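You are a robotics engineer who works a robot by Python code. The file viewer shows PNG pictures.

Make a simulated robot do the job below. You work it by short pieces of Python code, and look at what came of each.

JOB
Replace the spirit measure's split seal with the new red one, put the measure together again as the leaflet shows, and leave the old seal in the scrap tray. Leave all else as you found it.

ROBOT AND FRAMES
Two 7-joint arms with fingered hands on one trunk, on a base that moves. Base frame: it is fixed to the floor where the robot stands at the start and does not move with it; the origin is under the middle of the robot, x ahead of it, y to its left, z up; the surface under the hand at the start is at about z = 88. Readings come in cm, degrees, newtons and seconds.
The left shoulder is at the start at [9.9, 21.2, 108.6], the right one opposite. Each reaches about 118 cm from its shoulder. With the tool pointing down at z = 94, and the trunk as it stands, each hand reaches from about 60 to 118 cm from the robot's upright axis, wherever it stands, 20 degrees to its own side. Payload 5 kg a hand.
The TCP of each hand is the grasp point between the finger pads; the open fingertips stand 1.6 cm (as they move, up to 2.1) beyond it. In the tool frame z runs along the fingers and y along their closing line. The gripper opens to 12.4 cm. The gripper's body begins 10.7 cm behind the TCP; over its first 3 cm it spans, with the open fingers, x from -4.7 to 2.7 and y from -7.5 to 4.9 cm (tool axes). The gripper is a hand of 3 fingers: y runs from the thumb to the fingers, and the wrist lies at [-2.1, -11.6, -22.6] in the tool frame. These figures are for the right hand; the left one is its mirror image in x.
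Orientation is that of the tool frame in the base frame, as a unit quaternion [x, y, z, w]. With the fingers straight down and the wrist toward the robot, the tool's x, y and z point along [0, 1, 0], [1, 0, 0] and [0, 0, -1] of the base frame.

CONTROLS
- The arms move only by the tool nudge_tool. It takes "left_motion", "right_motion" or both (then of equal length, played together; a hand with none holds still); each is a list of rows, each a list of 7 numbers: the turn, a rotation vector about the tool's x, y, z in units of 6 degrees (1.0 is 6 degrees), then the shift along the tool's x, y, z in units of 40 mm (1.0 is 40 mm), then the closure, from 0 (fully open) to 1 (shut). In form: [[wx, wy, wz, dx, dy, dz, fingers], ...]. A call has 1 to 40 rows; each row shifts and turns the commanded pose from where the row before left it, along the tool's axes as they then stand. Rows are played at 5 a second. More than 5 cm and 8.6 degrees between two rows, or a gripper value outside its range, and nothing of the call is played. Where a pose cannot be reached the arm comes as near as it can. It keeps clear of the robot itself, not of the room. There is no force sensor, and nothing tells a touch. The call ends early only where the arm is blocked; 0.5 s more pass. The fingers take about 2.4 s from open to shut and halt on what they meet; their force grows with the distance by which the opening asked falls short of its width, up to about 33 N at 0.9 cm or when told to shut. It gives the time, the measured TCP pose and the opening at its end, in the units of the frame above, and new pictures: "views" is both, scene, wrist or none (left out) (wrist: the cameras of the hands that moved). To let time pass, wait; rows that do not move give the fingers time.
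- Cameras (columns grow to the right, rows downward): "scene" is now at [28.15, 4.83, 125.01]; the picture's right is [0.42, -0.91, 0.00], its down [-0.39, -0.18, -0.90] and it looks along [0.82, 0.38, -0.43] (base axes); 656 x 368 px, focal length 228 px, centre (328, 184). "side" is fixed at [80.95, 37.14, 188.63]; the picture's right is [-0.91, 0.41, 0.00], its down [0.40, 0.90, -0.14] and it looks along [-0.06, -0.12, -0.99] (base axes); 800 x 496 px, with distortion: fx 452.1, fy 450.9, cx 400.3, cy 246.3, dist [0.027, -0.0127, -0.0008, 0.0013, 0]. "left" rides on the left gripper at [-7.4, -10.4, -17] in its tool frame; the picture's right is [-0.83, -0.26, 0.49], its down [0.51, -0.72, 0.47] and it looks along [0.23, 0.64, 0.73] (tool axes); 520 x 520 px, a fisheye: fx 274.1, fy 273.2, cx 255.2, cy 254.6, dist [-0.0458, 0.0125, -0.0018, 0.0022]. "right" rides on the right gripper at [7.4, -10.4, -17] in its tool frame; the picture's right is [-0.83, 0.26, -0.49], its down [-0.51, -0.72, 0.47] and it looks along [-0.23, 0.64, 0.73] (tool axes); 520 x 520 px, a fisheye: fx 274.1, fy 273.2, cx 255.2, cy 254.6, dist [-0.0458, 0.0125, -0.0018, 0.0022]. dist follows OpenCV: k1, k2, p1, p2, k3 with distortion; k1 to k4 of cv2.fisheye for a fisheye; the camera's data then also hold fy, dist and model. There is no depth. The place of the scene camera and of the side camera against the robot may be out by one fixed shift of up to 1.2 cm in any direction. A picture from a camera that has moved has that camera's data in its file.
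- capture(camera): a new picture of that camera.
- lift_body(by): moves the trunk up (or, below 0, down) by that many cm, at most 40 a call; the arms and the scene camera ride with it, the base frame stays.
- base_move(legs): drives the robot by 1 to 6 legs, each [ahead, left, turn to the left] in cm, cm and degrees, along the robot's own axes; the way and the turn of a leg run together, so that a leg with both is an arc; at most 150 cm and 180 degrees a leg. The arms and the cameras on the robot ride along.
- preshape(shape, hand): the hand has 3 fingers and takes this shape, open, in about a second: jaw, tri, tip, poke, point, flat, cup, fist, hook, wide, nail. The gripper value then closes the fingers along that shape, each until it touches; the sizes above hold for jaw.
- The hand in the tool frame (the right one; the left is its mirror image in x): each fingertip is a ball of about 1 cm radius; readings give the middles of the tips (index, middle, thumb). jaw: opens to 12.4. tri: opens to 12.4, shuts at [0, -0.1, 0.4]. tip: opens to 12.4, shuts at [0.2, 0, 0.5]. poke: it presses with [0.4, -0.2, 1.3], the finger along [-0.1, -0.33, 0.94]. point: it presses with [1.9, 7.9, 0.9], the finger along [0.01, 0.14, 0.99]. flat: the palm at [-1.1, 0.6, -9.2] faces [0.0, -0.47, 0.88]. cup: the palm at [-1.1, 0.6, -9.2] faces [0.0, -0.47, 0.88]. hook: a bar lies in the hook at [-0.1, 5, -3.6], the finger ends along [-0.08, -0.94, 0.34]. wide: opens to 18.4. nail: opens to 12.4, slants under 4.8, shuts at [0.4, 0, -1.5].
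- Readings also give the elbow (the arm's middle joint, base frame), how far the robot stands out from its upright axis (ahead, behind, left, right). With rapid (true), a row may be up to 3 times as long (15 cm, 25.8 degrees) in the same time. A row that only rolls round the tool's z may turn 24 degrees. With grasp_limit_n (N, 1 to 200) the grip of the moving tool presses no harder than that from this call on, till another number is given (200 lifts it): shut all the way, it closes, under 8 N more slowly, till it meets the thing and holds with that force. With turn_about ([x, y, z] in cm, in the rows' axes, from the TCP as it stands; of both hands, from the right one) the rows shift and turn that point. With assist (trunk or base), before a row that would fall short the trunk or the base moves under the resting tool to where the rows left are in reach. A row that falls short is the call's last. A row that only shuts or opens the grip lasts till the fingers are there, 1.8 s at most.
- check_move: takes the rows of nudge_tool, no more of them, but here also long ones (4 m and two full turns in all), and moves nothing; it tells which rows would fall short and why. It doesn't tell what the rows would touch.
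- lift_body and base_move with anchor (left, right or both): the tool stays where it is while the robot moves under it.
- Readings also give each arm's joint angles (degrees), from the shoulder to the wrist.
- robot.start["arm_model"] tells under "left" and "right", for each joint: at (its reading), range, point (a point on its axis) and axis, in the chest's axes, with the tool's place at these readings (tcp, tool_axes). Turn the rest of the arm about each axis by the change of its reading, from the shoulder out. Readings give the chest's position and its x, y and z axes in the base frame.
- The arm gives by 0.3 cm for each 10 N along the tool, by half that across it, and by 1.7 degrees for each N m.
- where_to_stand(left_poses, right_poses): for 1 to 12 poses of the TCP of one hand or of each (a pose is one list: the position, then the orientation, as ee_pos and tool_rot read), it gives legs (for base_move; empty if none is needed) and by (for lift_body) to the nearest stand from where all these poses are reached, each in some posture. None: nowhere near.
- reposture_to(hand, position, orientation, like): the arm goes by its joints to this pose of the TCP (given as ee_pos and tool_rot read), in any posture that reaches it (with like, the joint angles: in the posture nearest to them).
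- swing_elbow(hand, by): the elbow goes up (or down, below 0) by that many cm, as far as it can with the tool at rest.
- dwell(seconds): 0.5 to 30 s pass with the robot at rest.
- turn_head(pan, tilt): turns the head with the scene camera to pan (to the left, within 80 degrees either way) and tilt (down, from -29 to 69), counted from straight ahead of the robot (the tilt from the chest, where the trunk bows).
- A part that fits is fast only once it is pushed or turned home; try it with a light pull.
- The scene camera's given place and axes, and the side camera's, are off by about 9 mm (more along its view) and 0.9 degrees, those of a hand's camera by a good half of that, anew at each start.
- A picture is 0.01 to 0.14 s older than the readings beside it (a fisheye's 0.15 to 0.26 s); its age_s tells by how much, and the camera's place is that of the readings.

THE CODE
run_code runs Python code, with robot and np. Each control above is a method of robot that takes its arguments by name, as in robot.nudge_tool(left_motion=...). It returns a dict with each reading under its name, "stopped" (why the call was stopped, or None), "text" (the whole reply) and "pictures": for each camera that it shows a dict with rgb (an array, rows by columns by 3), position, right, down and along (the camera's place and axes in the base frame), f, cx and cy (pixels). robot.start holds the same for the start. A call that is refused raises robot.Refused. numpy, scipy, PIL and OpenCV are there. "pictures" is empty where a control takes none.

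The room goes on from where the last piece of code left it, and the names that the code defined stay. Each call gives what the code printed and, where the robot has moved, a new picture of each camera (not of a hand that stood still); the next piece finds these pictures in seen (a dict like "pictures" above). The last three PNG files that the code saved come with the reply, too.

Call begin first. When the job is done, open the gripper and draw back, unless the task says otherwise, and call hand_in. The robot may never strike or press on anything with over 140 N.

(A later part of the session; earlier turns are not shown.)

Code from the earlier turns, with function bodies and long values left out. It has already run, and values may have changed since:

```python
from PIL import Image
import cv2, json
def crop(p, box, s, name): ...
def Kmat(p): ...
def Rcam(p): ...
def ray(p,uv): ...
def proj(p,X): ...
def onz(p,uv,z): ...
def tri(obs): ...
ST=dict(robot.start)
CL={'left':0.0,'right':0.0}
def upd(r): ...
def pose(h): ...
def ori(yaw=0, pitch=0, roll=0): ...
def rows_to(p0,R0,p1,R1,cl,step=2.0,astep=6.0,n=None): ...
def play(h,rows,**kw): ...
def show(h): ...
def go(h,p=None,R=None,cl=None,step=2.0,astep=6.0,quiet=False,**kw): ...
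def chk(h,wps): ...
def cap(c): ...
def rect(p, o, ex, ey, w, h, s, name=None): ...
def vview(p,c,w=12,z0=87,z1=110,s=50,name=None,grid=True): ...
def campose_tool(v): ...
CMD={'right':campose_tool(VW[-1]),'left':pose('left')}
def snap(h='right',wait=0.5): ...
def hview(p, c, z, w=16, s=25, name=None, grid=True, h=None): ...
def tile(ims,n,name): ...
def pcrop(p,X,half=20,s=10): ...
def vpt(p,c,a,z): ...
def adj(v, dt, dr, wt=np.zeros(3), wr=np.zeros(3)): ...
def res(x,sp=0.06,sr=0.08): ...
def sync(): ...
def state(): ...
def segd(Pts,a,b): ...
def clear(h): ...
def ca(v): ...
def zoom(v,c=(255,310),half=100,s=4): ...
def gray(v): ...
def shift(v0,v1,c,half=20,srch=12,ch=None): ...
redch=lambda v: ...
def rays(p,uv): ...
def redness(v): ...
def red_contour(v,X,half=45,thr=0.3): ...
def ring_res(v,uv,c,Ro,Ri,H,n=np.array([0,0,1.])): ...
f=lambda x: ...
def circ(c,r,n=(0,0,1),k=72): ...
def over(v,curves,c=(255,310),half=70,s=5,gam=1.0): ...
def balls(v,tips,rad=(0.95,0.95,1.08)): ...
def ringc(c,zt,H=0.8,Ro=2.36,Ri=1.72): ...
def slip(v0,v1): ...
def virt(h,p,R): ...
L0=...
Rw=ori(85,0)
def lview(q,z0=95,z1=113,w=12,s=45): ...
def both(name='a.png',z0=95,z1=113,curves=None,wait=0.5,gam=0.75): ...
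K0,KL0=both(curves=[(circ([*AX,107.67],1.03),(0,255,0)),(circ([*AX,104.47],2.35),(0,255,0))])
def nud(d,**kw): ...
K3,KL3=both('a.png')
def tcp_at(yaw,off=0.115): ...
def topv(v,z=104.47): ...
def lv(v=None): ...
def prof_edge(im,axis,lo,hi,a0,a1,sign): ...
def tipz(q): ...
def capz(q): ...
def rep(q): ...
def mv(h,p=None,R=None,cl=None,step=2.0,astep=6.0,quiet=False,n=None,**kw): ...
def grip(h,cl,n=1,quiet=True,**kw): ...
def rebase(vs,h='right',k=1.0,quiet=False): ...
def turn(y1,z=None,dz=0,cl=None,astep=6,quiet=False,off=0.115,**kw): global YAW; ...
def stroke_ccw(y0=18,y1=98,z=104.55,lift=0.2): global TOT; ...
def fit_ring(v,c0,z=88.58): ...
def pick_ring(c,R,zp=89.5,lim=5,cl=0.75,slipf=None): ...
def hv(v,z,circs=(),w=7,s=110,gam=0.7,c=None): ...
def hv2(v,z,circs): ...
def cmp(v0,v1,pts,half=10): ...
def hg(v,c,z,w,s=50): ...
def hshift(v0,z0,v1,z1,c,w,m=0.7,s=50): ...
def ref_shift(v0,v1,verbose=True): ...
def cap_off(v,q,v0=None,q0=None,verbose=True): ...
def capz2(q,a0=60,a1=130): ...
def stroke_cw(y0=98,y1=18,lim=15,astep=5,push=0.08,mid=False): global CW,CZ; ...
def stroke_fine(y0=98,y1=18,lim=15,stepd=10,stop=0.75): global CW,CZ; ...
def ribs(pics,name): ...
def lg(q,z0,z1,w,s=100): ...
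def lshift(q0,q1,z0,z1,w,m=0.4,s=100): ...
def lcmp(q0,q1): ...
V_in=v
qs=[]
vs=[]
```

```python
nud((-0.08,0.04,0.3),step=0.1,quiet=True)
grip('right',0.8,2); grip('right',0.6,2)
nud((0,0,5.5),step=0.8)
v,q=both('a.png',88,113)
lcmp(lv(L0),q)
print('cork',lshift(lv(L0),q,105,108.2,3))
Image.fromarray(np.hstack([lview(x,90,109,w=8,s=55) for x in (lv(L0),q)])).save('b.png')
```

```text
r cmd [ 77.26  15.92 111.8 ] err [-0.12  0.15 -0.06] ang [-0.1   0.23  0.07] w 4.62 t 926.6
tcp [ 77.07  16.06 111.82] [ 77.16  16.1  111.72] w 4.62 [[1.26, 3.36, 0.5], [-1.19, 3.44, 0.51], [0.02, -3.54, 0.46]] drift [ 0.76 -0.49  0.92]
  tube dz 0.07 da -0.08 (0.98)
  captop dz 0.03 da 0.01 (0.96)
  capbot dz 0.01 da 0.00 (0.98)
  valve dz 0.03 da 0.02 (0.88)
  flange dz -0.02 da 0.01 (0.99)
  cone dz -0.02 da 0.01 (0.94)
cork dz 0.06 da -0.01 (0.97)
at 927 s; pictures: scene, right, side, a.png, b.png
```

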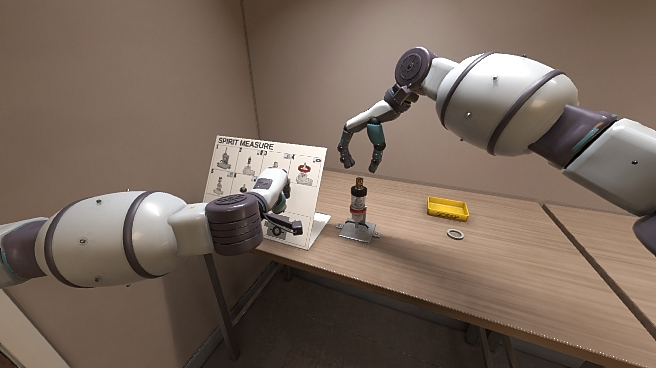

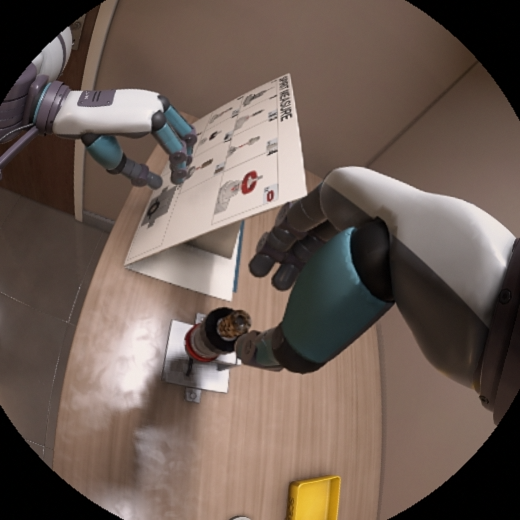

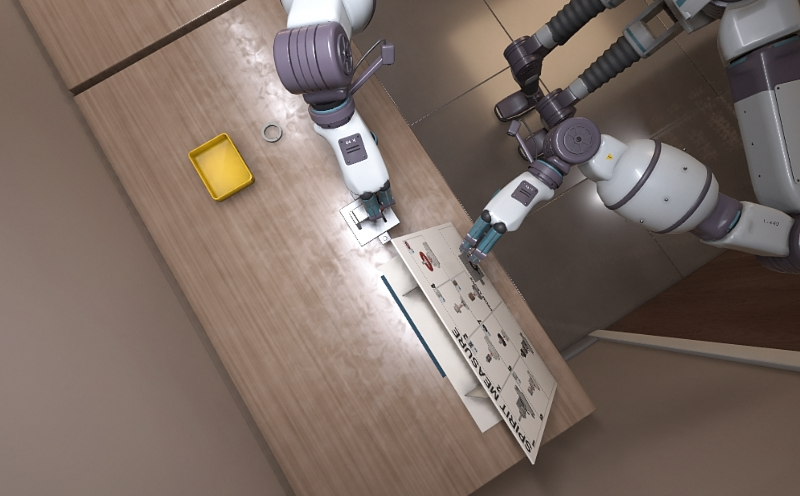

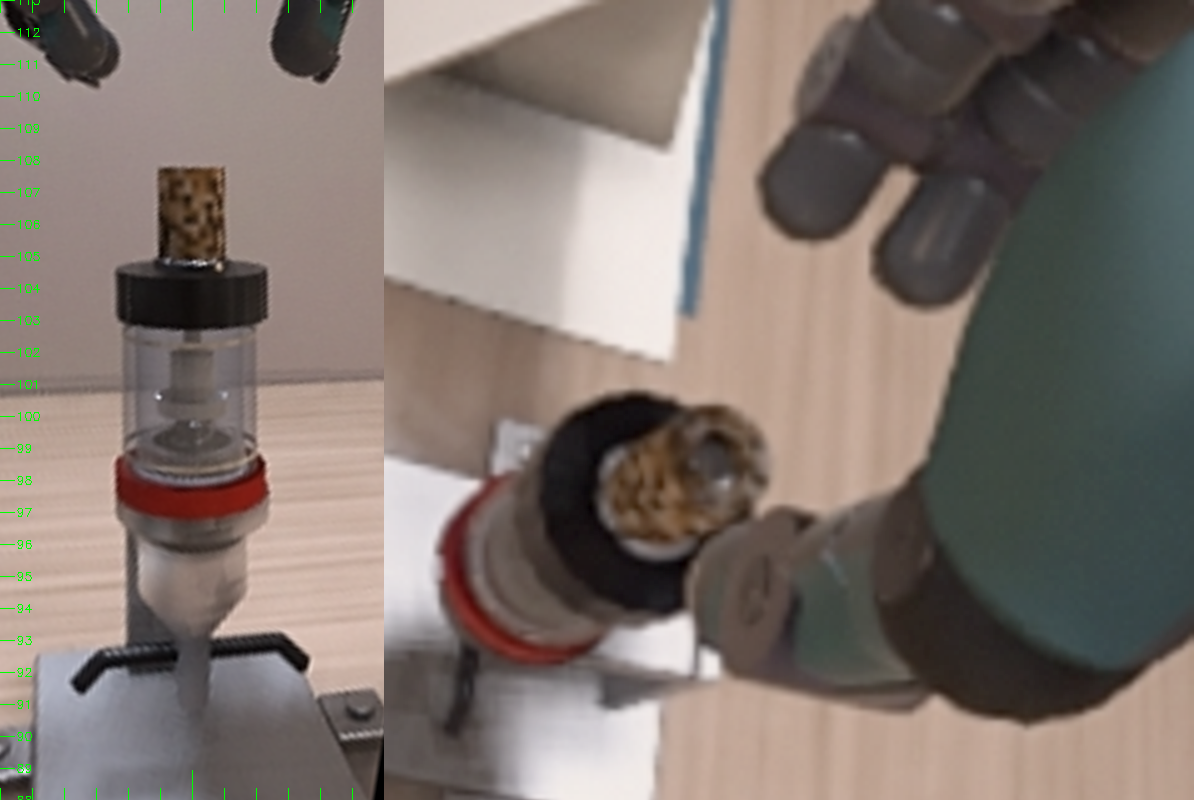

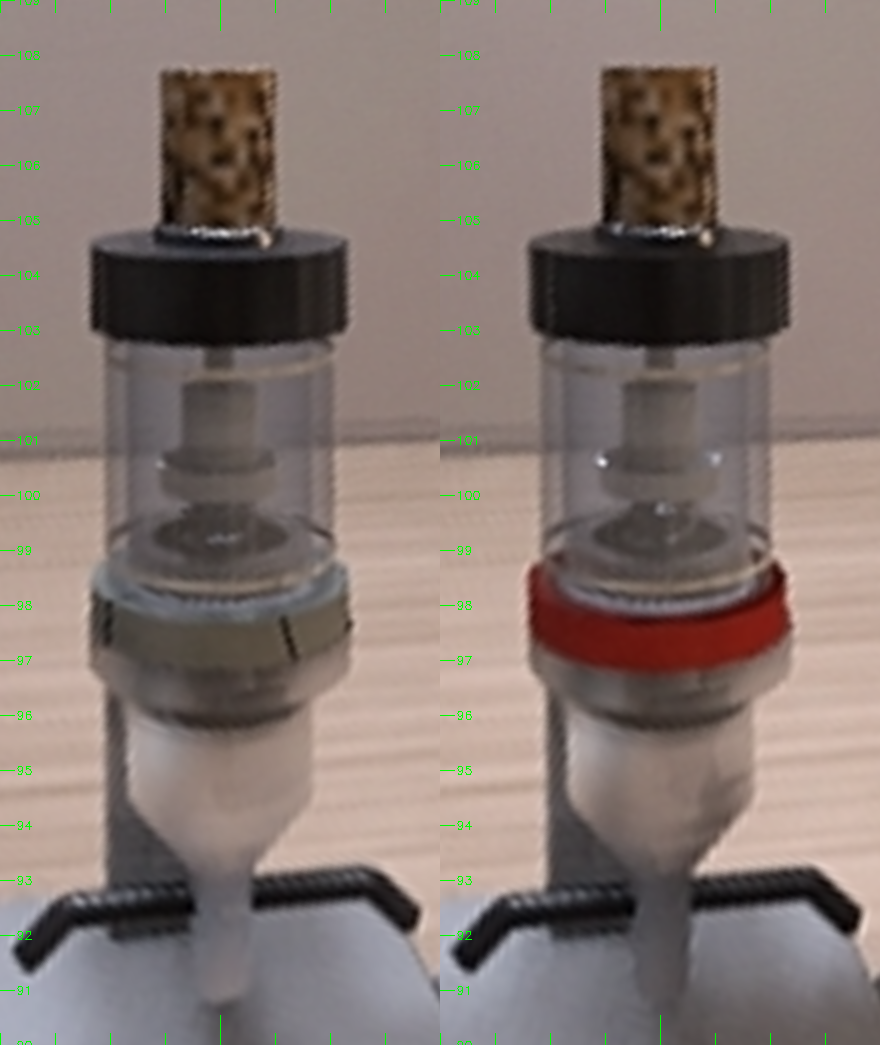

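```python
mv('right',(77.2,10,114),Rw,step=1.5,quiet=True)
upd(robot.preshape(shape='nail',hand='right')); CL['right']=0.0
print(ST['right_gripper_width'],ST['right_fingertips'])
ims=[];zs=[]
for cl in (0.5,0.6,0.7,0.8,0.9,0.97):
    grip('right',cl,3,quiet=False,grasp_limit_n=5); v=snap(); q=lv()
    ims.append(vview(q,(77.2,10),w=12,z0=111,z1=119,s=45)); zs.append(zoom(v,c=(270,300),half=67,s=4))
tile(ims,3,'b.png'); tile(zs,3,'c.png')
print(pose('right')[0])
```

```text
11.94 [[-0.02, 7.14, 0.27], [-1.3, -0.44, -5.42], [0.01, -7.24, 0.26]]
cl 0.5 w 6.28 [[0.18, 3.98, -0.25], [-1.32, -0.37, -5.7], [0.09, -4.11, -0.34]]
cl 0.6 w 4.99 [[0.36, 3.4, -1.31], [-1.24, -0.52, -5.74], [0.34, -3.54, -1.48]]
cl 0.7 w 3.83 [[0.47, 2.84, -1.45], [-1.27, -0.39, -5.54], [0.28, -3.02, -1.69]]
cl 0.8 w 2.55 [[0.51, 2.21, -1.36], [-1.39, -0.42, -5.76], [0.34, -2.34, -1.7]]
cl 0.9 w 1.29 [[0.58, 1.53, -1.48], [-1.39, -0.42, -5.76], [0.38, -1.67, -1.65]]
cl 0.97 w 0.37 [[0.58, 1.19, -1.4], [-1.39, -0.42, -5.76], [0.27, -1.22, -1.68]]
[ 77.19  10.03 114.04]
at 942 s; pictures: scene, right, side, b.png, c.png
```

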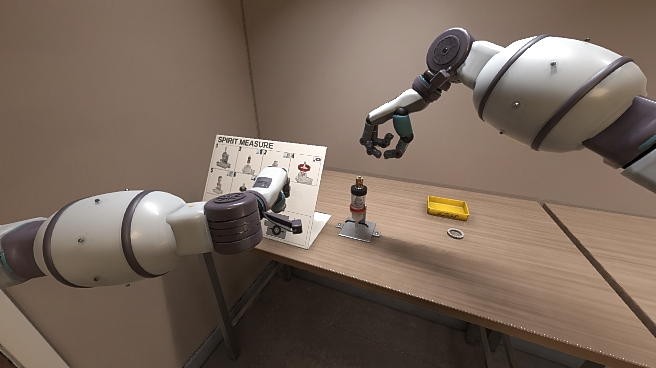

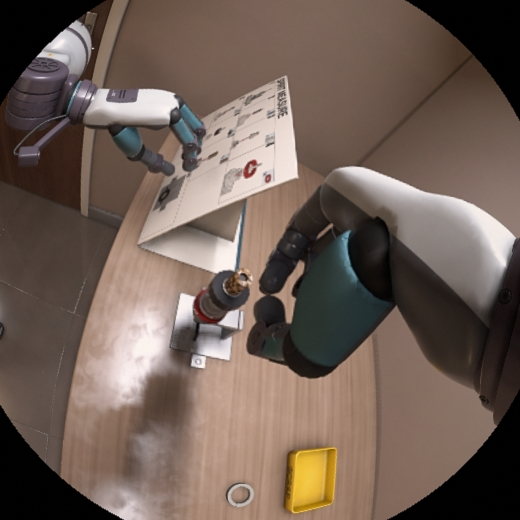

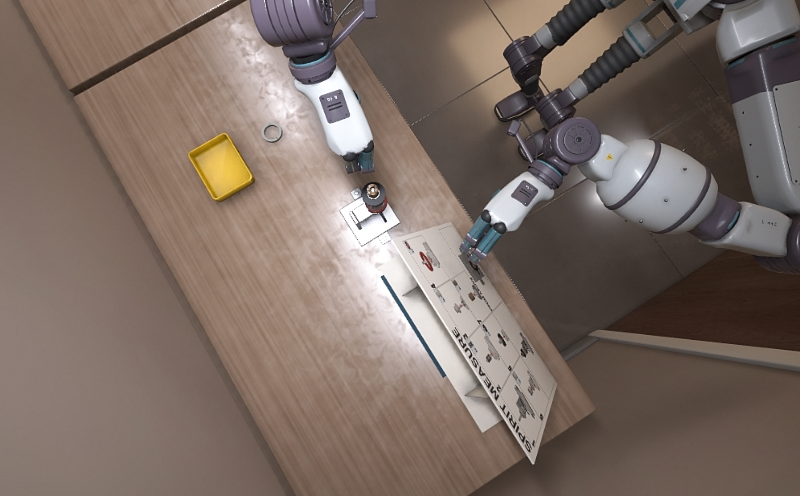

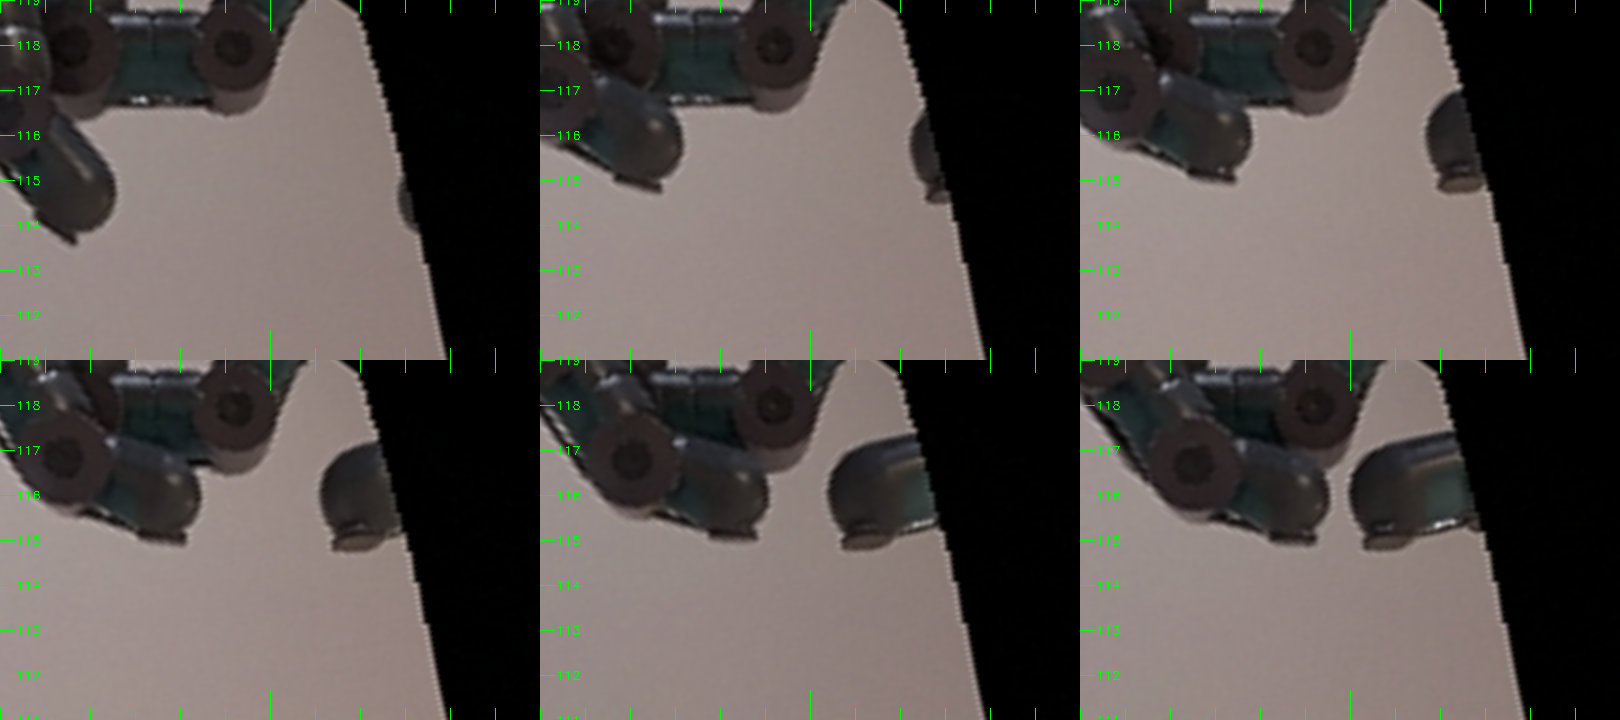

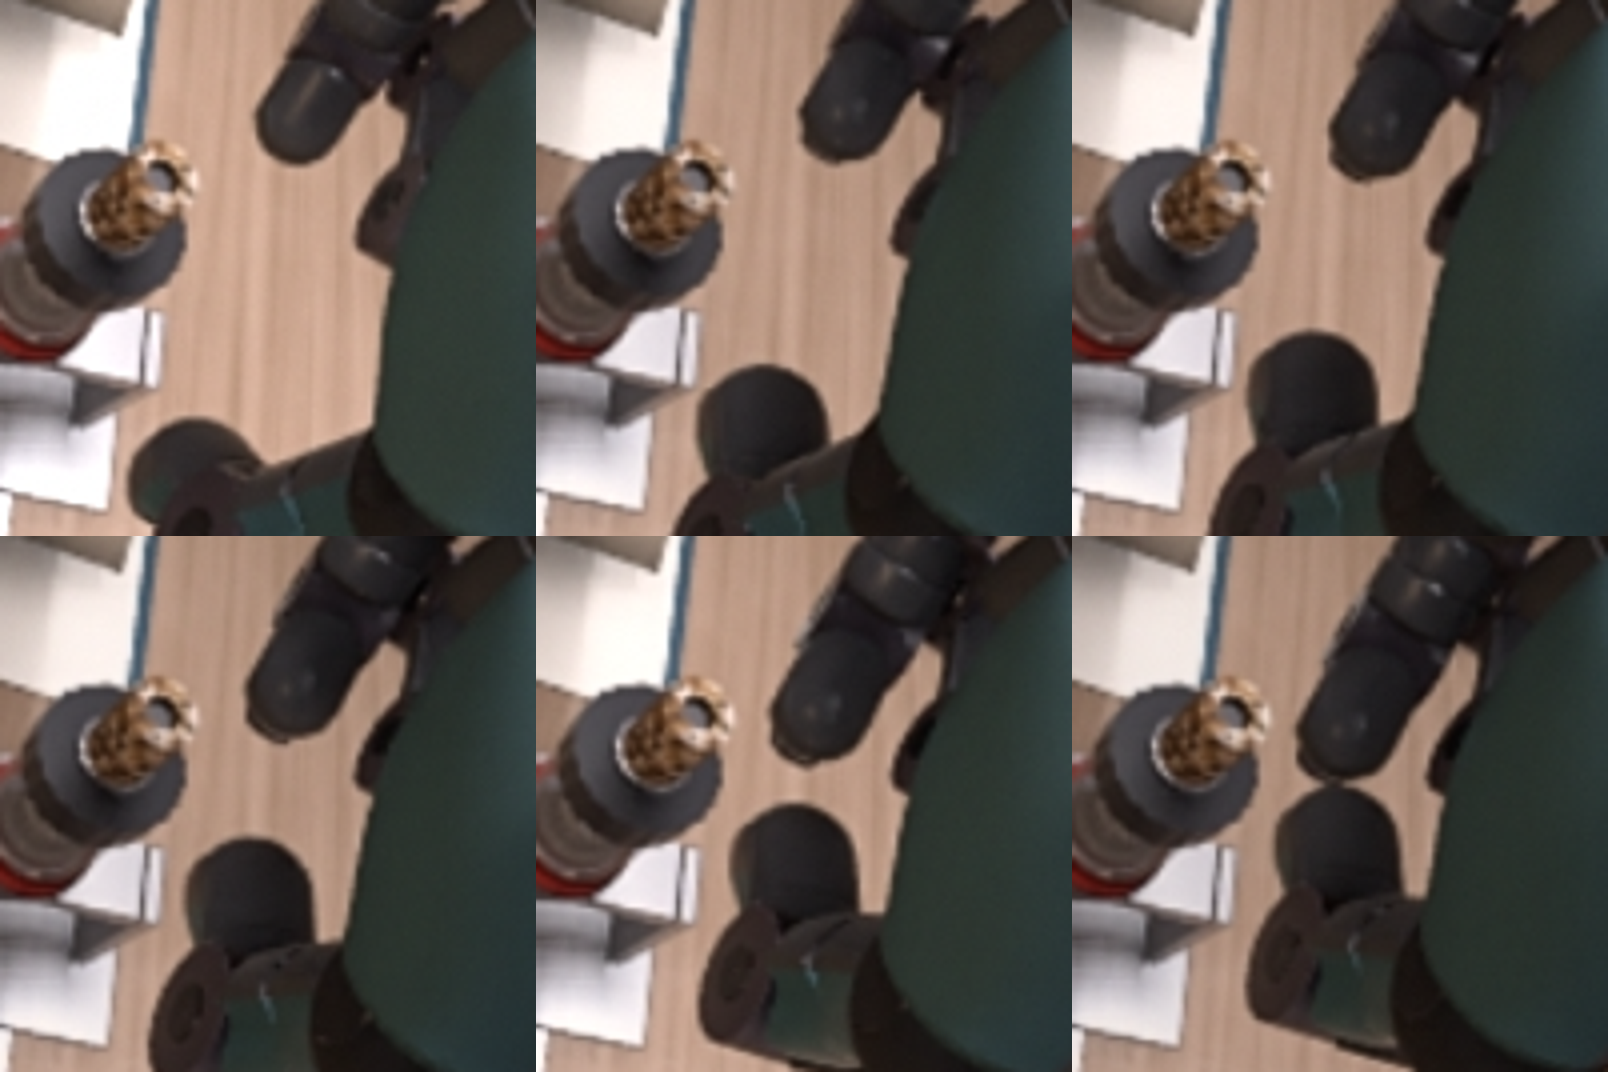

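```python
grip('right',0.6,2)
for y in (30,45):
    print(y); chk('right',[((90,-8,105),ori(y)),((92.45,-11.1,95),ori(y)),((92.45,-11.1,87.5),ori(y)),((92.45,-11.1,93),ori(y)),((104.5,-9,93),ori(y)),((104.5,-9,87.8),ori(y))])
```

```text
30
every row is in reach
right fingertips at the last pose, as now bent (base frame): [[107.3, -7.0, 89.1], [104.6, -10.4, 93.5], [101.2, -10.5, 89.3]]
45
every row is in reach
right fingertips at the last pose, as now bent (base frame): [[106.6, -6.4, 89.1], [104.9, -10.3, 93.5], [101.7, -11.3, 89.3]]
at 944 s; pictures: scene, right, side
```

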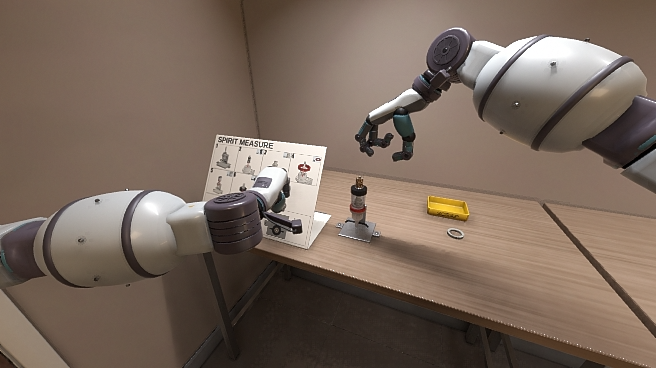

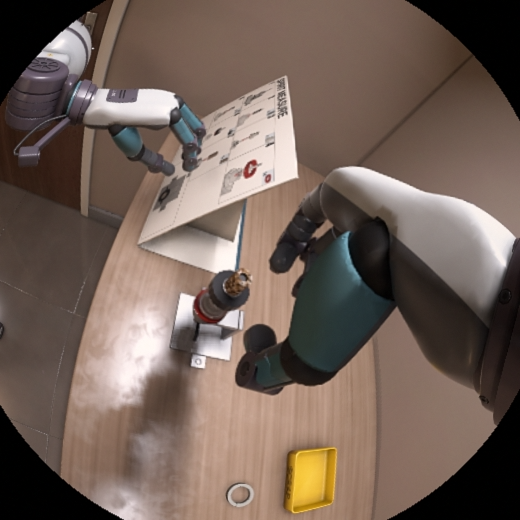

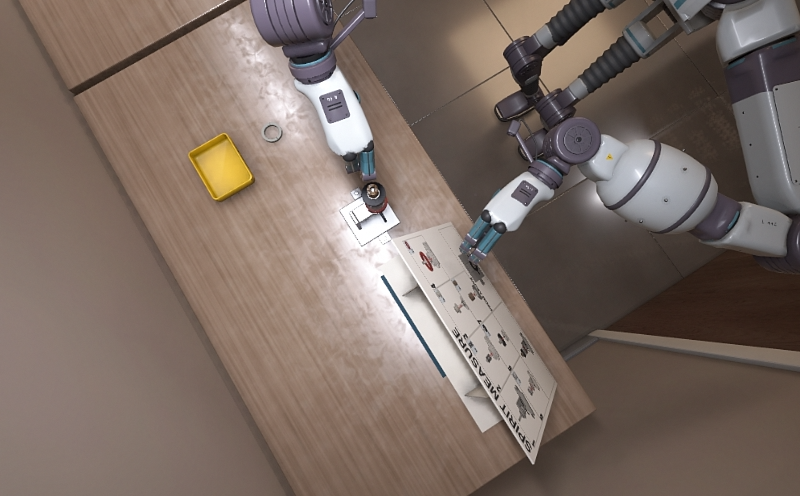

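```python
Rs=ori(50)
mv('right',(84,-2,113),ori(70),step=2.5,quiet=True)
mv('right',(95,-9,104),Rs,step=2.0,quiet=True)
va=snap(); rebase([va],k=0.7); mv('right',(99,-14,101),Rs,step=1.5); vb=snap()
a=hview(ca(va),(94,-10),89.1,w=14,s=50); b=hview(ca(vb),(94,-10),89.1,w=14,s=50)
Image.fromarray(np.hstack([a,b])).save('b.png')
T0=seen['side']
Image.fromarray(np.hstack([hview(ca(x),(104,-9),90.8,w=22,s=35) for x in (va,vb)])).save('c.png')
```

```text
rebase [-0.02  0.15  0.19] [-0.14  0.2   0.02]
r cmd [ 99. -14. 101.] err [-0.1  -0.22 -0.01] ang [0.15 0.07 0.12] w 4.98 t 949.5
at 950 s; pictures: scene, right, side, b.png, c.png
```

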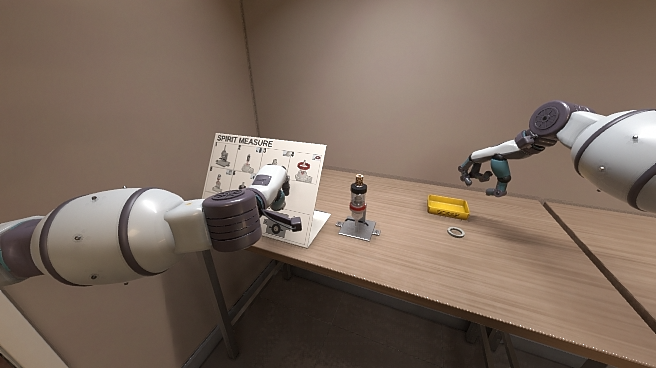

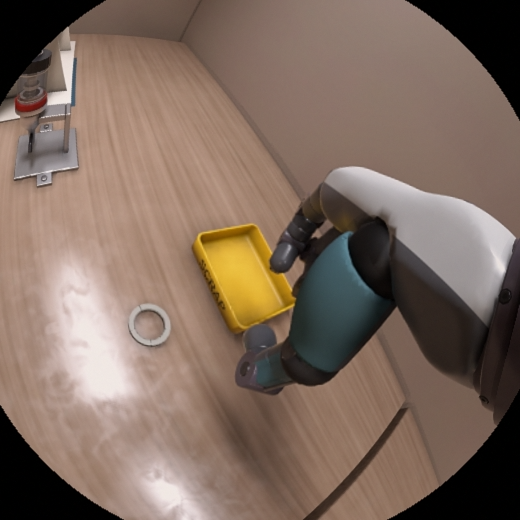

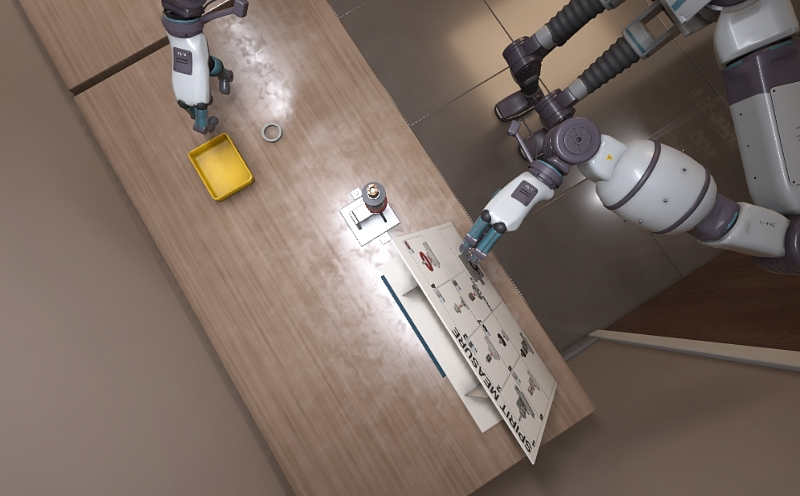

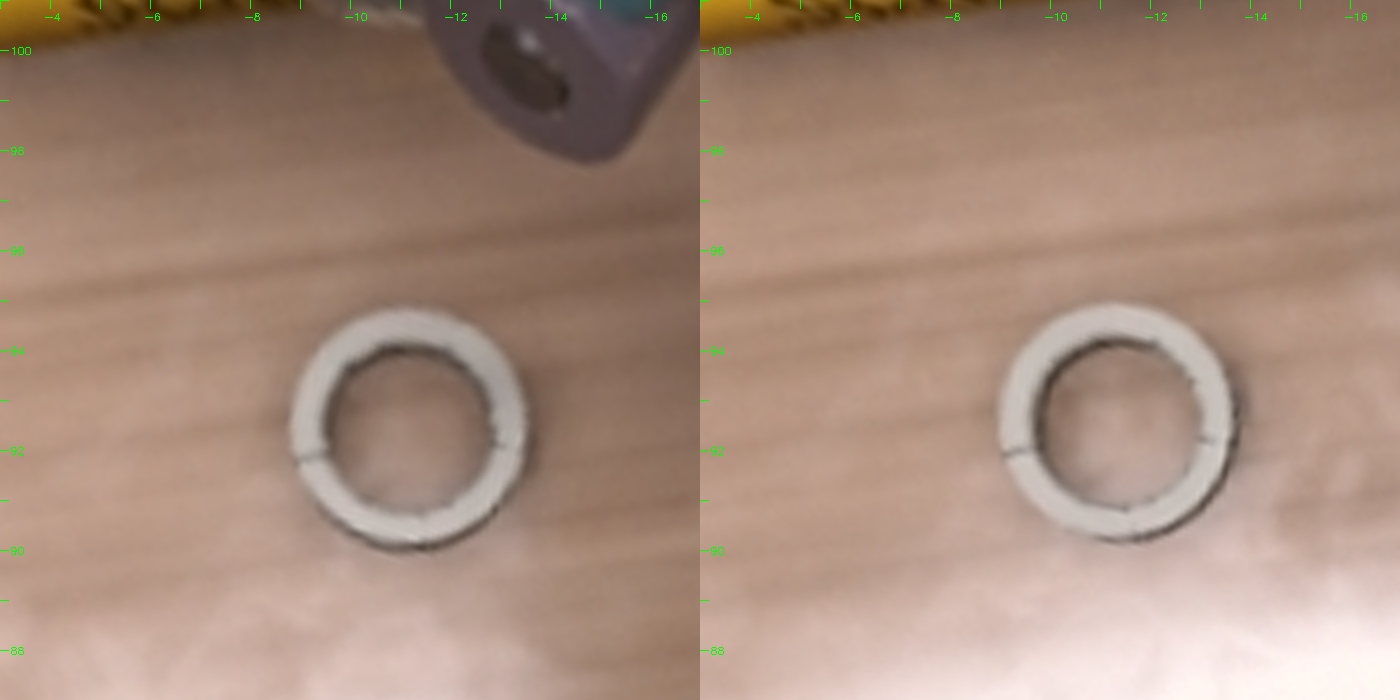

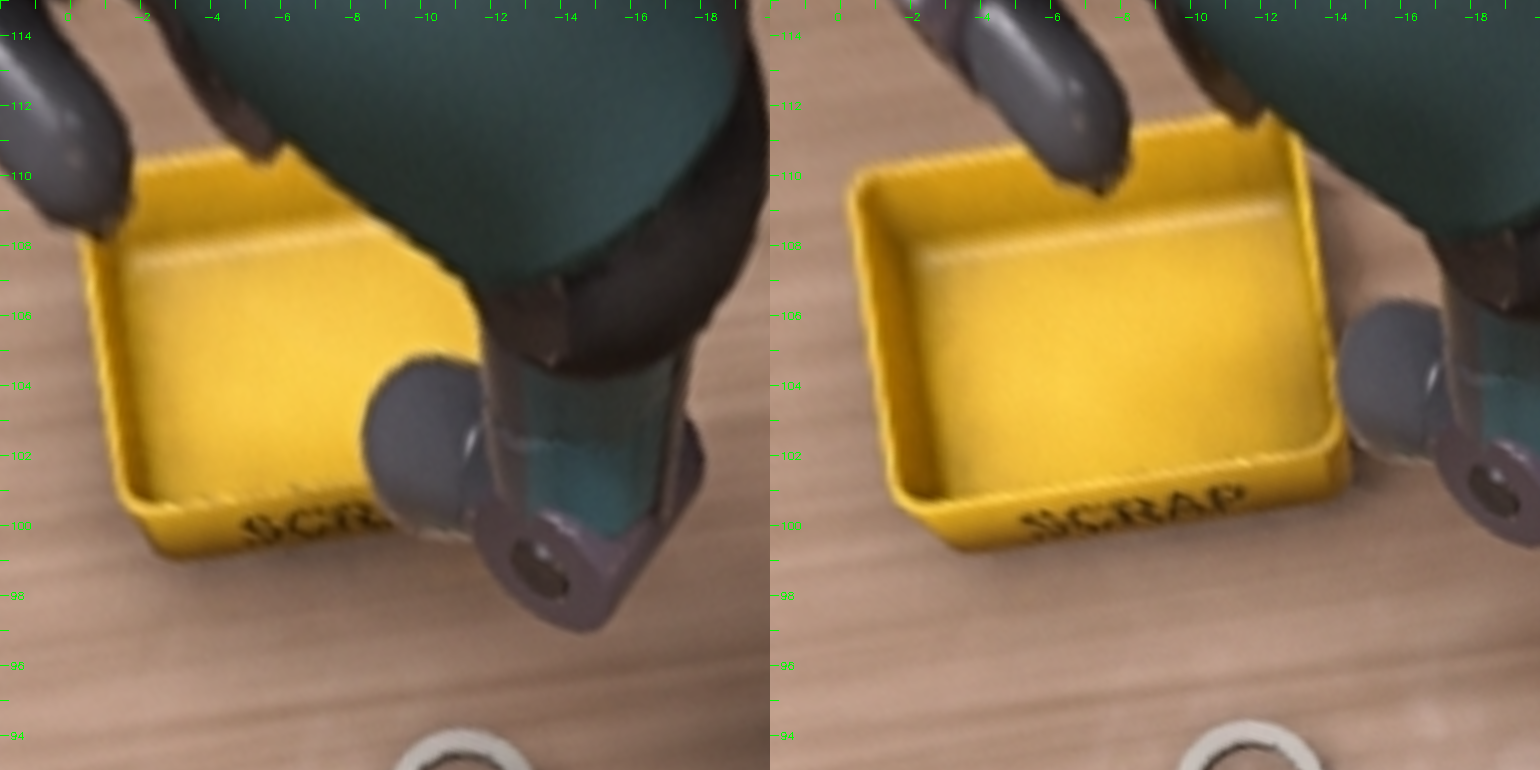

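```python
for y in (61,):
    print(y); chk('right',[((92.45,-11.1,95),ori(y)),((92.45,-11.1,87.5),ori(y)),((92.45,-11.1,93),ori(y)),((106.4,-7.5,93),ori(y)),((106.4,-7.5,88.3),ori(y))])
mv('right',(103,-20,101),Rs,step=1.5); vc=snap()
mv('right',(101,-8,101),Rs,step=1.5); vd=snap()
ims=[]
for z in (90.6,91.4):
    ims+= [hview(ca(x),(105.5,-7.3),z,w=18,h=16,s=28) for x in (vb,vc,vd)]
tile(ims,3,'c.png')
```

```text
61
right hand would fall short: row 6, 7 (row 6: the arm is stretched; short by 3.2 cm and 0.0 degrees; the last pose is in reach with the trunk moved by -20.0 cm; with assist the robot looks for a place from which the rows are in reach)
right fingertips at the last pose, as now bent (base frame): [[107.8, -4.3, 89.4], [107.3, -8.5, 93.8], [104.4, -10.4, 89.6]]
r cmd [103. -20. 101.] err [-0.34 -0.23 -0.14] ang [0.29 0.14 0.01] w 4.98 t 951.4
r cmd [101.  -8. 101.] err [-0.26 -0.1  -0.25] ang [0.04 0.11 0.01] w 4.98 t 954.1
at 955 s; pictures: scene, right, side, c.png
```

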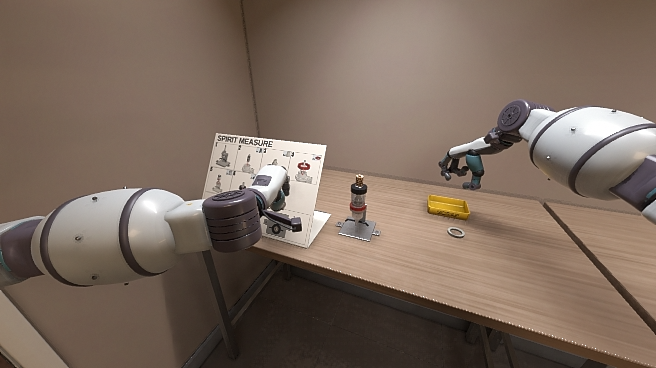

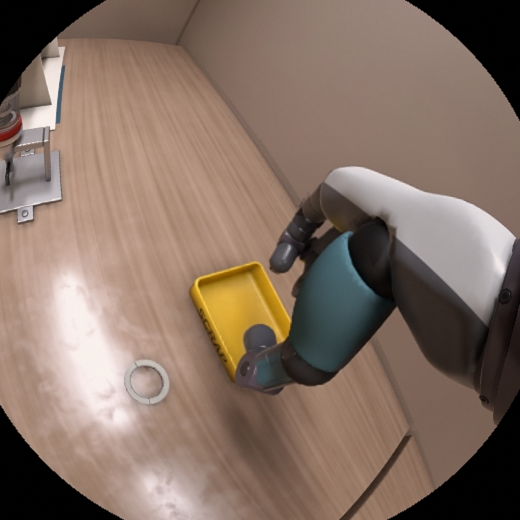

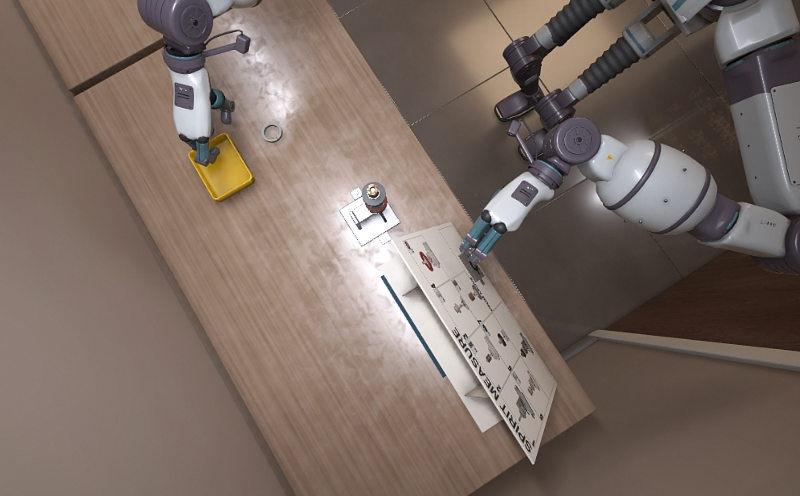

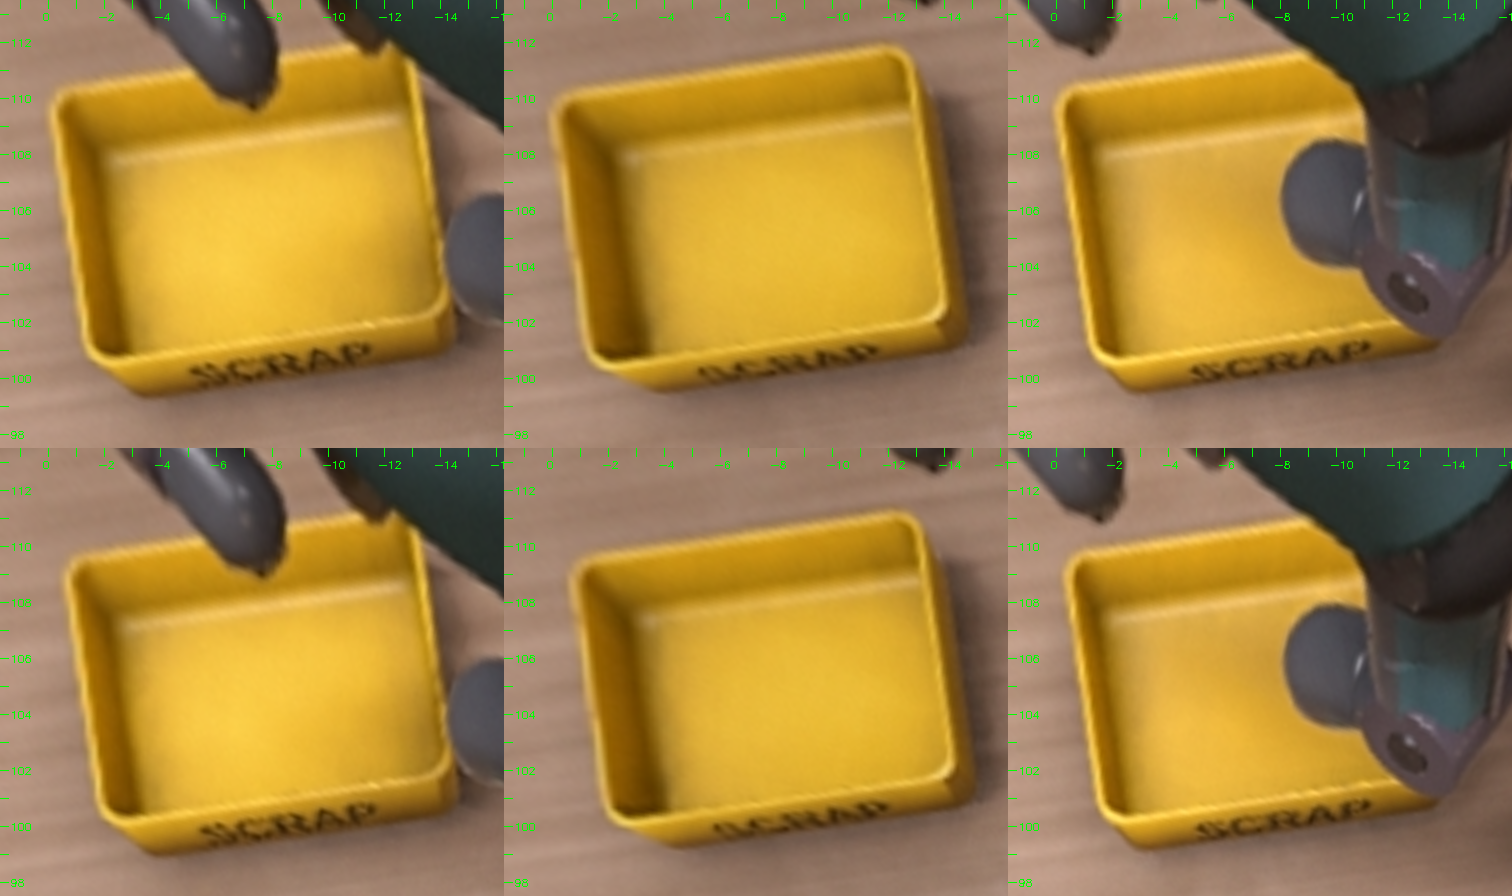

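```python
r=robot.base_move(legs=[[7,-8,0]],anchor='both'); upd(r); print(r['stopped']); sync(); state()
Rs=ori(61)
chk('right',[((92.45,-11.1,95),Rs),((92.45,-11.1,87.5),Rs),((92.45,-11.1,93),Rs),((106.4,-7.5,93),Rs),((106.4,-7.5,88.3),Rs)])
```

```text
None
robot x, y, heading [5.49, -20.24, 5.7]
stands out [102.6, 28.5, 77.5, 42.6]
chest position [12.29, -19.38, 116.81]
trunk travel left (down, up) [-34.9, 21.4]
left_ee_pos [63.53, 33.01, 102.46]
left_elbow [6.32, 49.28, 119.14]
left_joint angles [78.6, 97.5, -55.8, 141.7, 3.5, -67.7, 96.4]
right_ee_pos [100.78, -8.08, 100.78]
right_elbow [63.1, -48.22, 115.63]
right_joint angles [121.8, 19.2, -77.5, 62.3, 85.2, -63.4, -2.5]
every row is in reach
right fingertips at the last pose, as now bent (base frame): [[107.9, -4.4, 89.6], [107.4, -8.7, 94.0], [104.6, -10.5, 89.8]]
at 957 s; pictures: scene, side
```

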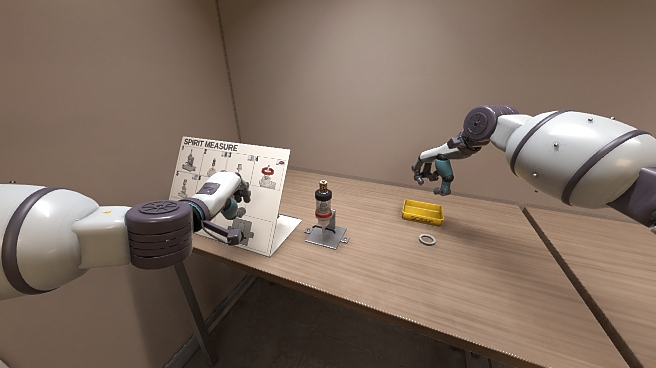

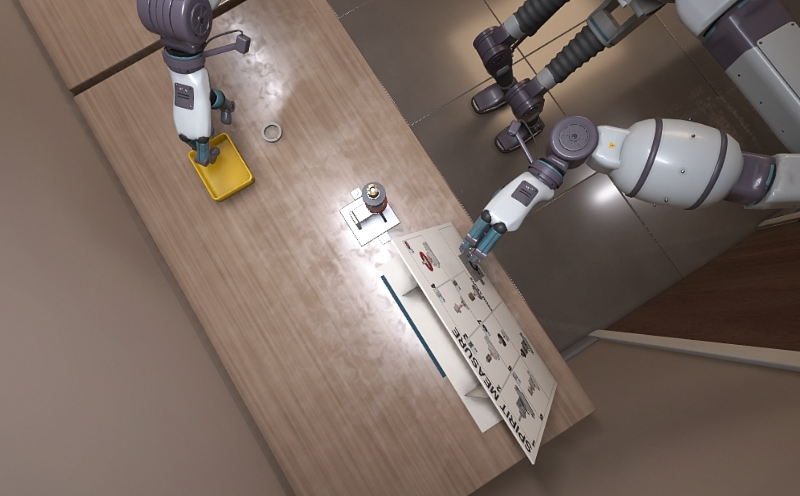

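```python
C=np.array([92.55,-11.25])
def g_at(c): return np.array(c)-Rs.apply([0.38,-0.07,0])[:2]
mv('right',(*g_at(C),97),Rs,step=1.5,quiet=True); va=snap(); rebase([va],k=0.7)
mv('right',(*g_at(C),90.0),Rs,step=0.8); vb=snap()
print(campose_tool(vb)[0],vb['tp'],ST['right_fingertips'])
Image.fromarray(np.hstack([hv(x,89.1,circs=(2.33,1.68),w=8,s=80,gam=1,c=C) for x in (va,vb)])).save('b.png')
Image.fromarray(zoom(vb,c=(265,300),half=70,s=6)).save('c.png')
```

```text
rebase [ 0.03 -0.05  0.07] [-0.22  0.03 -0.04]
r cmd [ 92.92 -11.37  90.  ] err [ 0.03 -0.2  -0.02] ang [-0.33  0.09 -0.07] w 4.98 t 962.1
[ 92.81 -11.41  89.92] [ 92.93 -11.55  90.01] [[0.34, 3.5, -1.32], [-1.3, -0.53, -5.68], [0.32, -3.55, -1.56]]
at 963 s; pictures: scene, right, side, b.png, c.png
```

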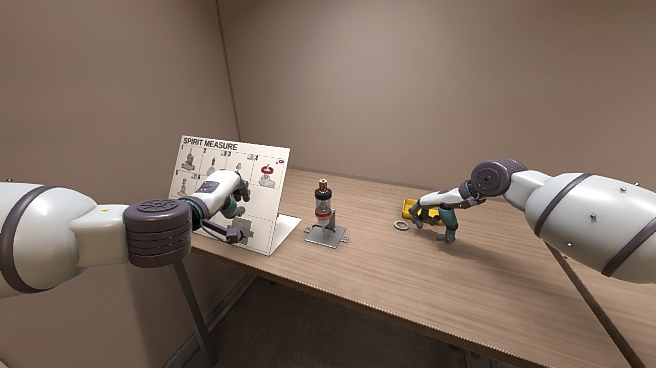

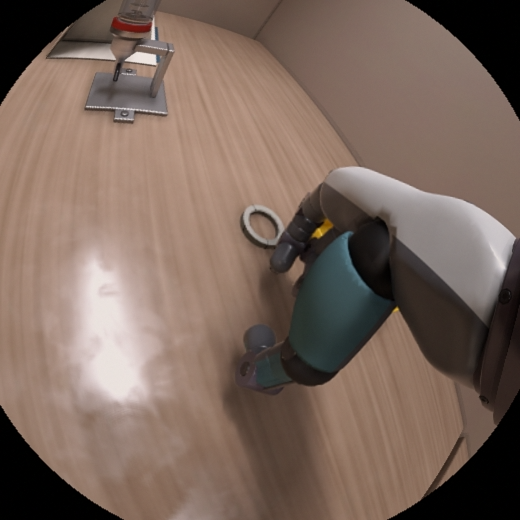

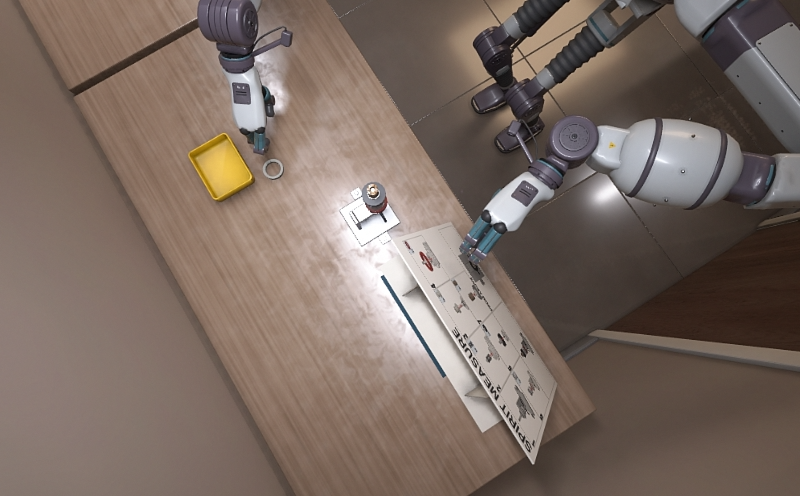

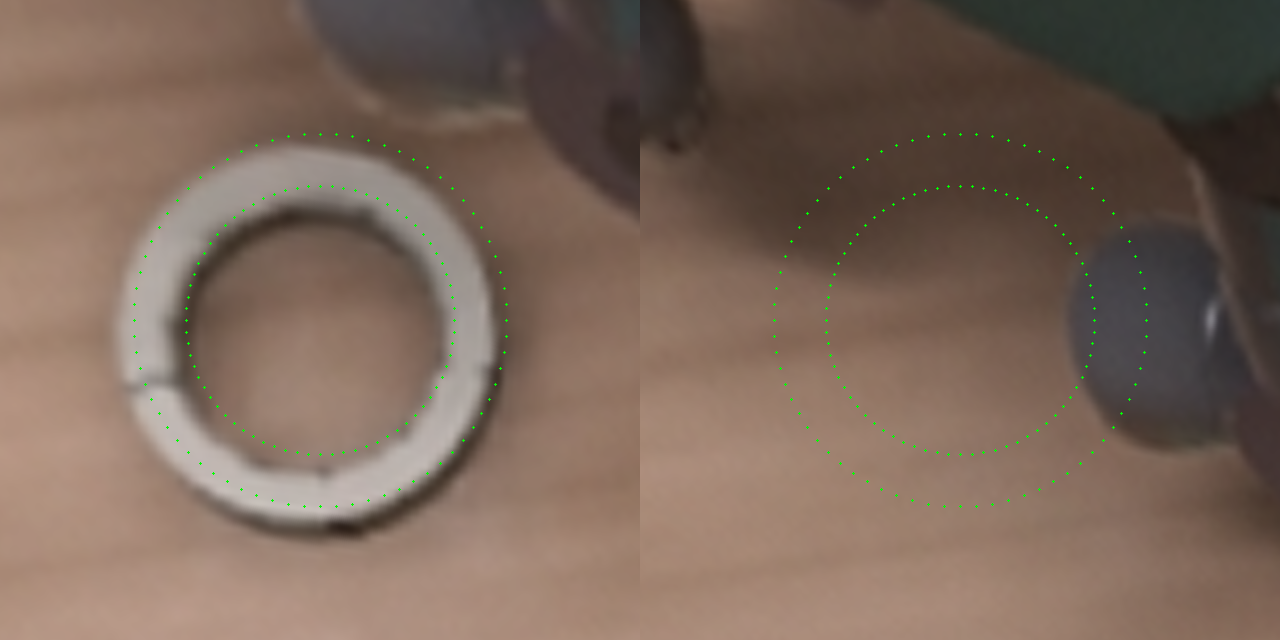

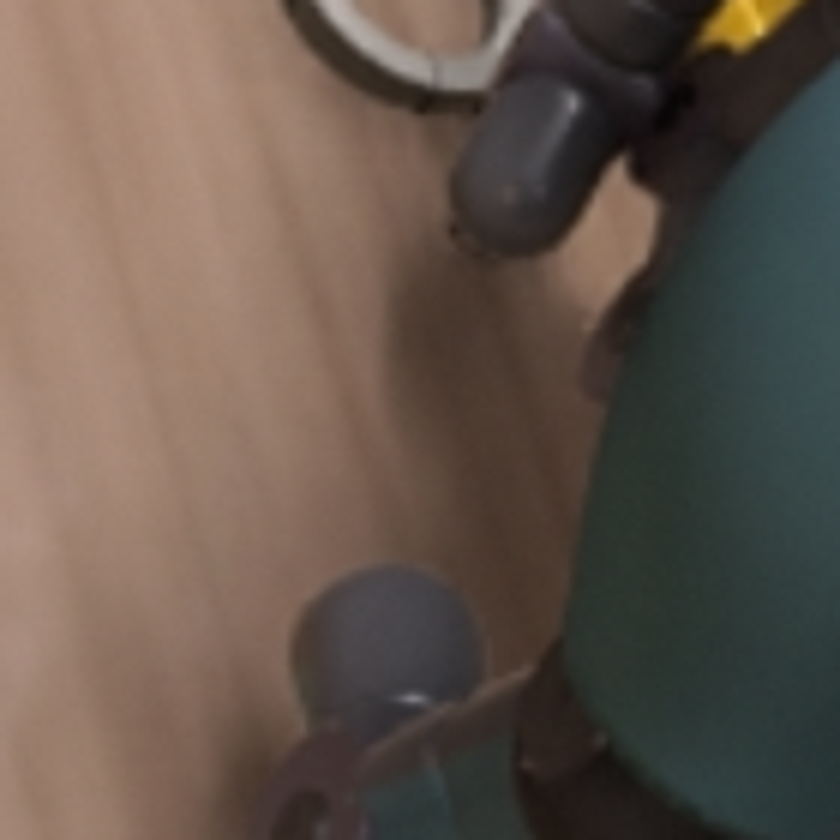

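```python
state()
sc=cap('scene'); sd=cap('side')
p,R=pose('right'); tips=p+R.apply(np.array(ST['right_fingertips'])); print(tips)
im=zoom(sc,c=(428,220),half=45,s=10).copy()
for X in tips:
    for z in (X[2],88.15):
        uv=(proj(sc,np.array([[X[0],X[1],z]]))[0]+0.5-[428-45,220-45])*10
        cv2.circle(im,(int(uv[0]),int(uv[1])),3,(0,255,0) if z>88.2 else (255,0,0),-1)
Image.fromarray(im).save('b.png')
Image.fromarray(zoom(sd,c=(255,135),half=75,s=6)).save('c.png')
Image.fromarray(zoom(vb,c=(265,300),half=115,s=4)).save('a.png')
```

```text
robot x, y, heading [5.5, -20.24, 5.7]
stands out [93.4, 28.5, 77.5, 50.2]
chest position [12.36, -19.43, 116.44]
trunk travel left (down, up) [-34.5, 21.8]
left_ee_pos [63.54, 32.99, 102.46]
left_elbow [6.27, 49.68, 119.26]
left_joint angles [78.9, 97.7, -55.5, 141.8, 4.1, -67.6, 96.2]
right_ee_pos [92.93, -11.55, 90.01]
right_elbow [60.89, -56.44, 108.99]
right_joint angles [113.3, 29.0, -78.1, 79.6, 84.6, -59.1, -7.2]
[[ 94.34  -8.32  91.31]
 [ 93.82 -12.61  95.69]
 [ 90.93 -14.49  91.59]]
at 963 s; pictures: b.png, c.png, a.png
```

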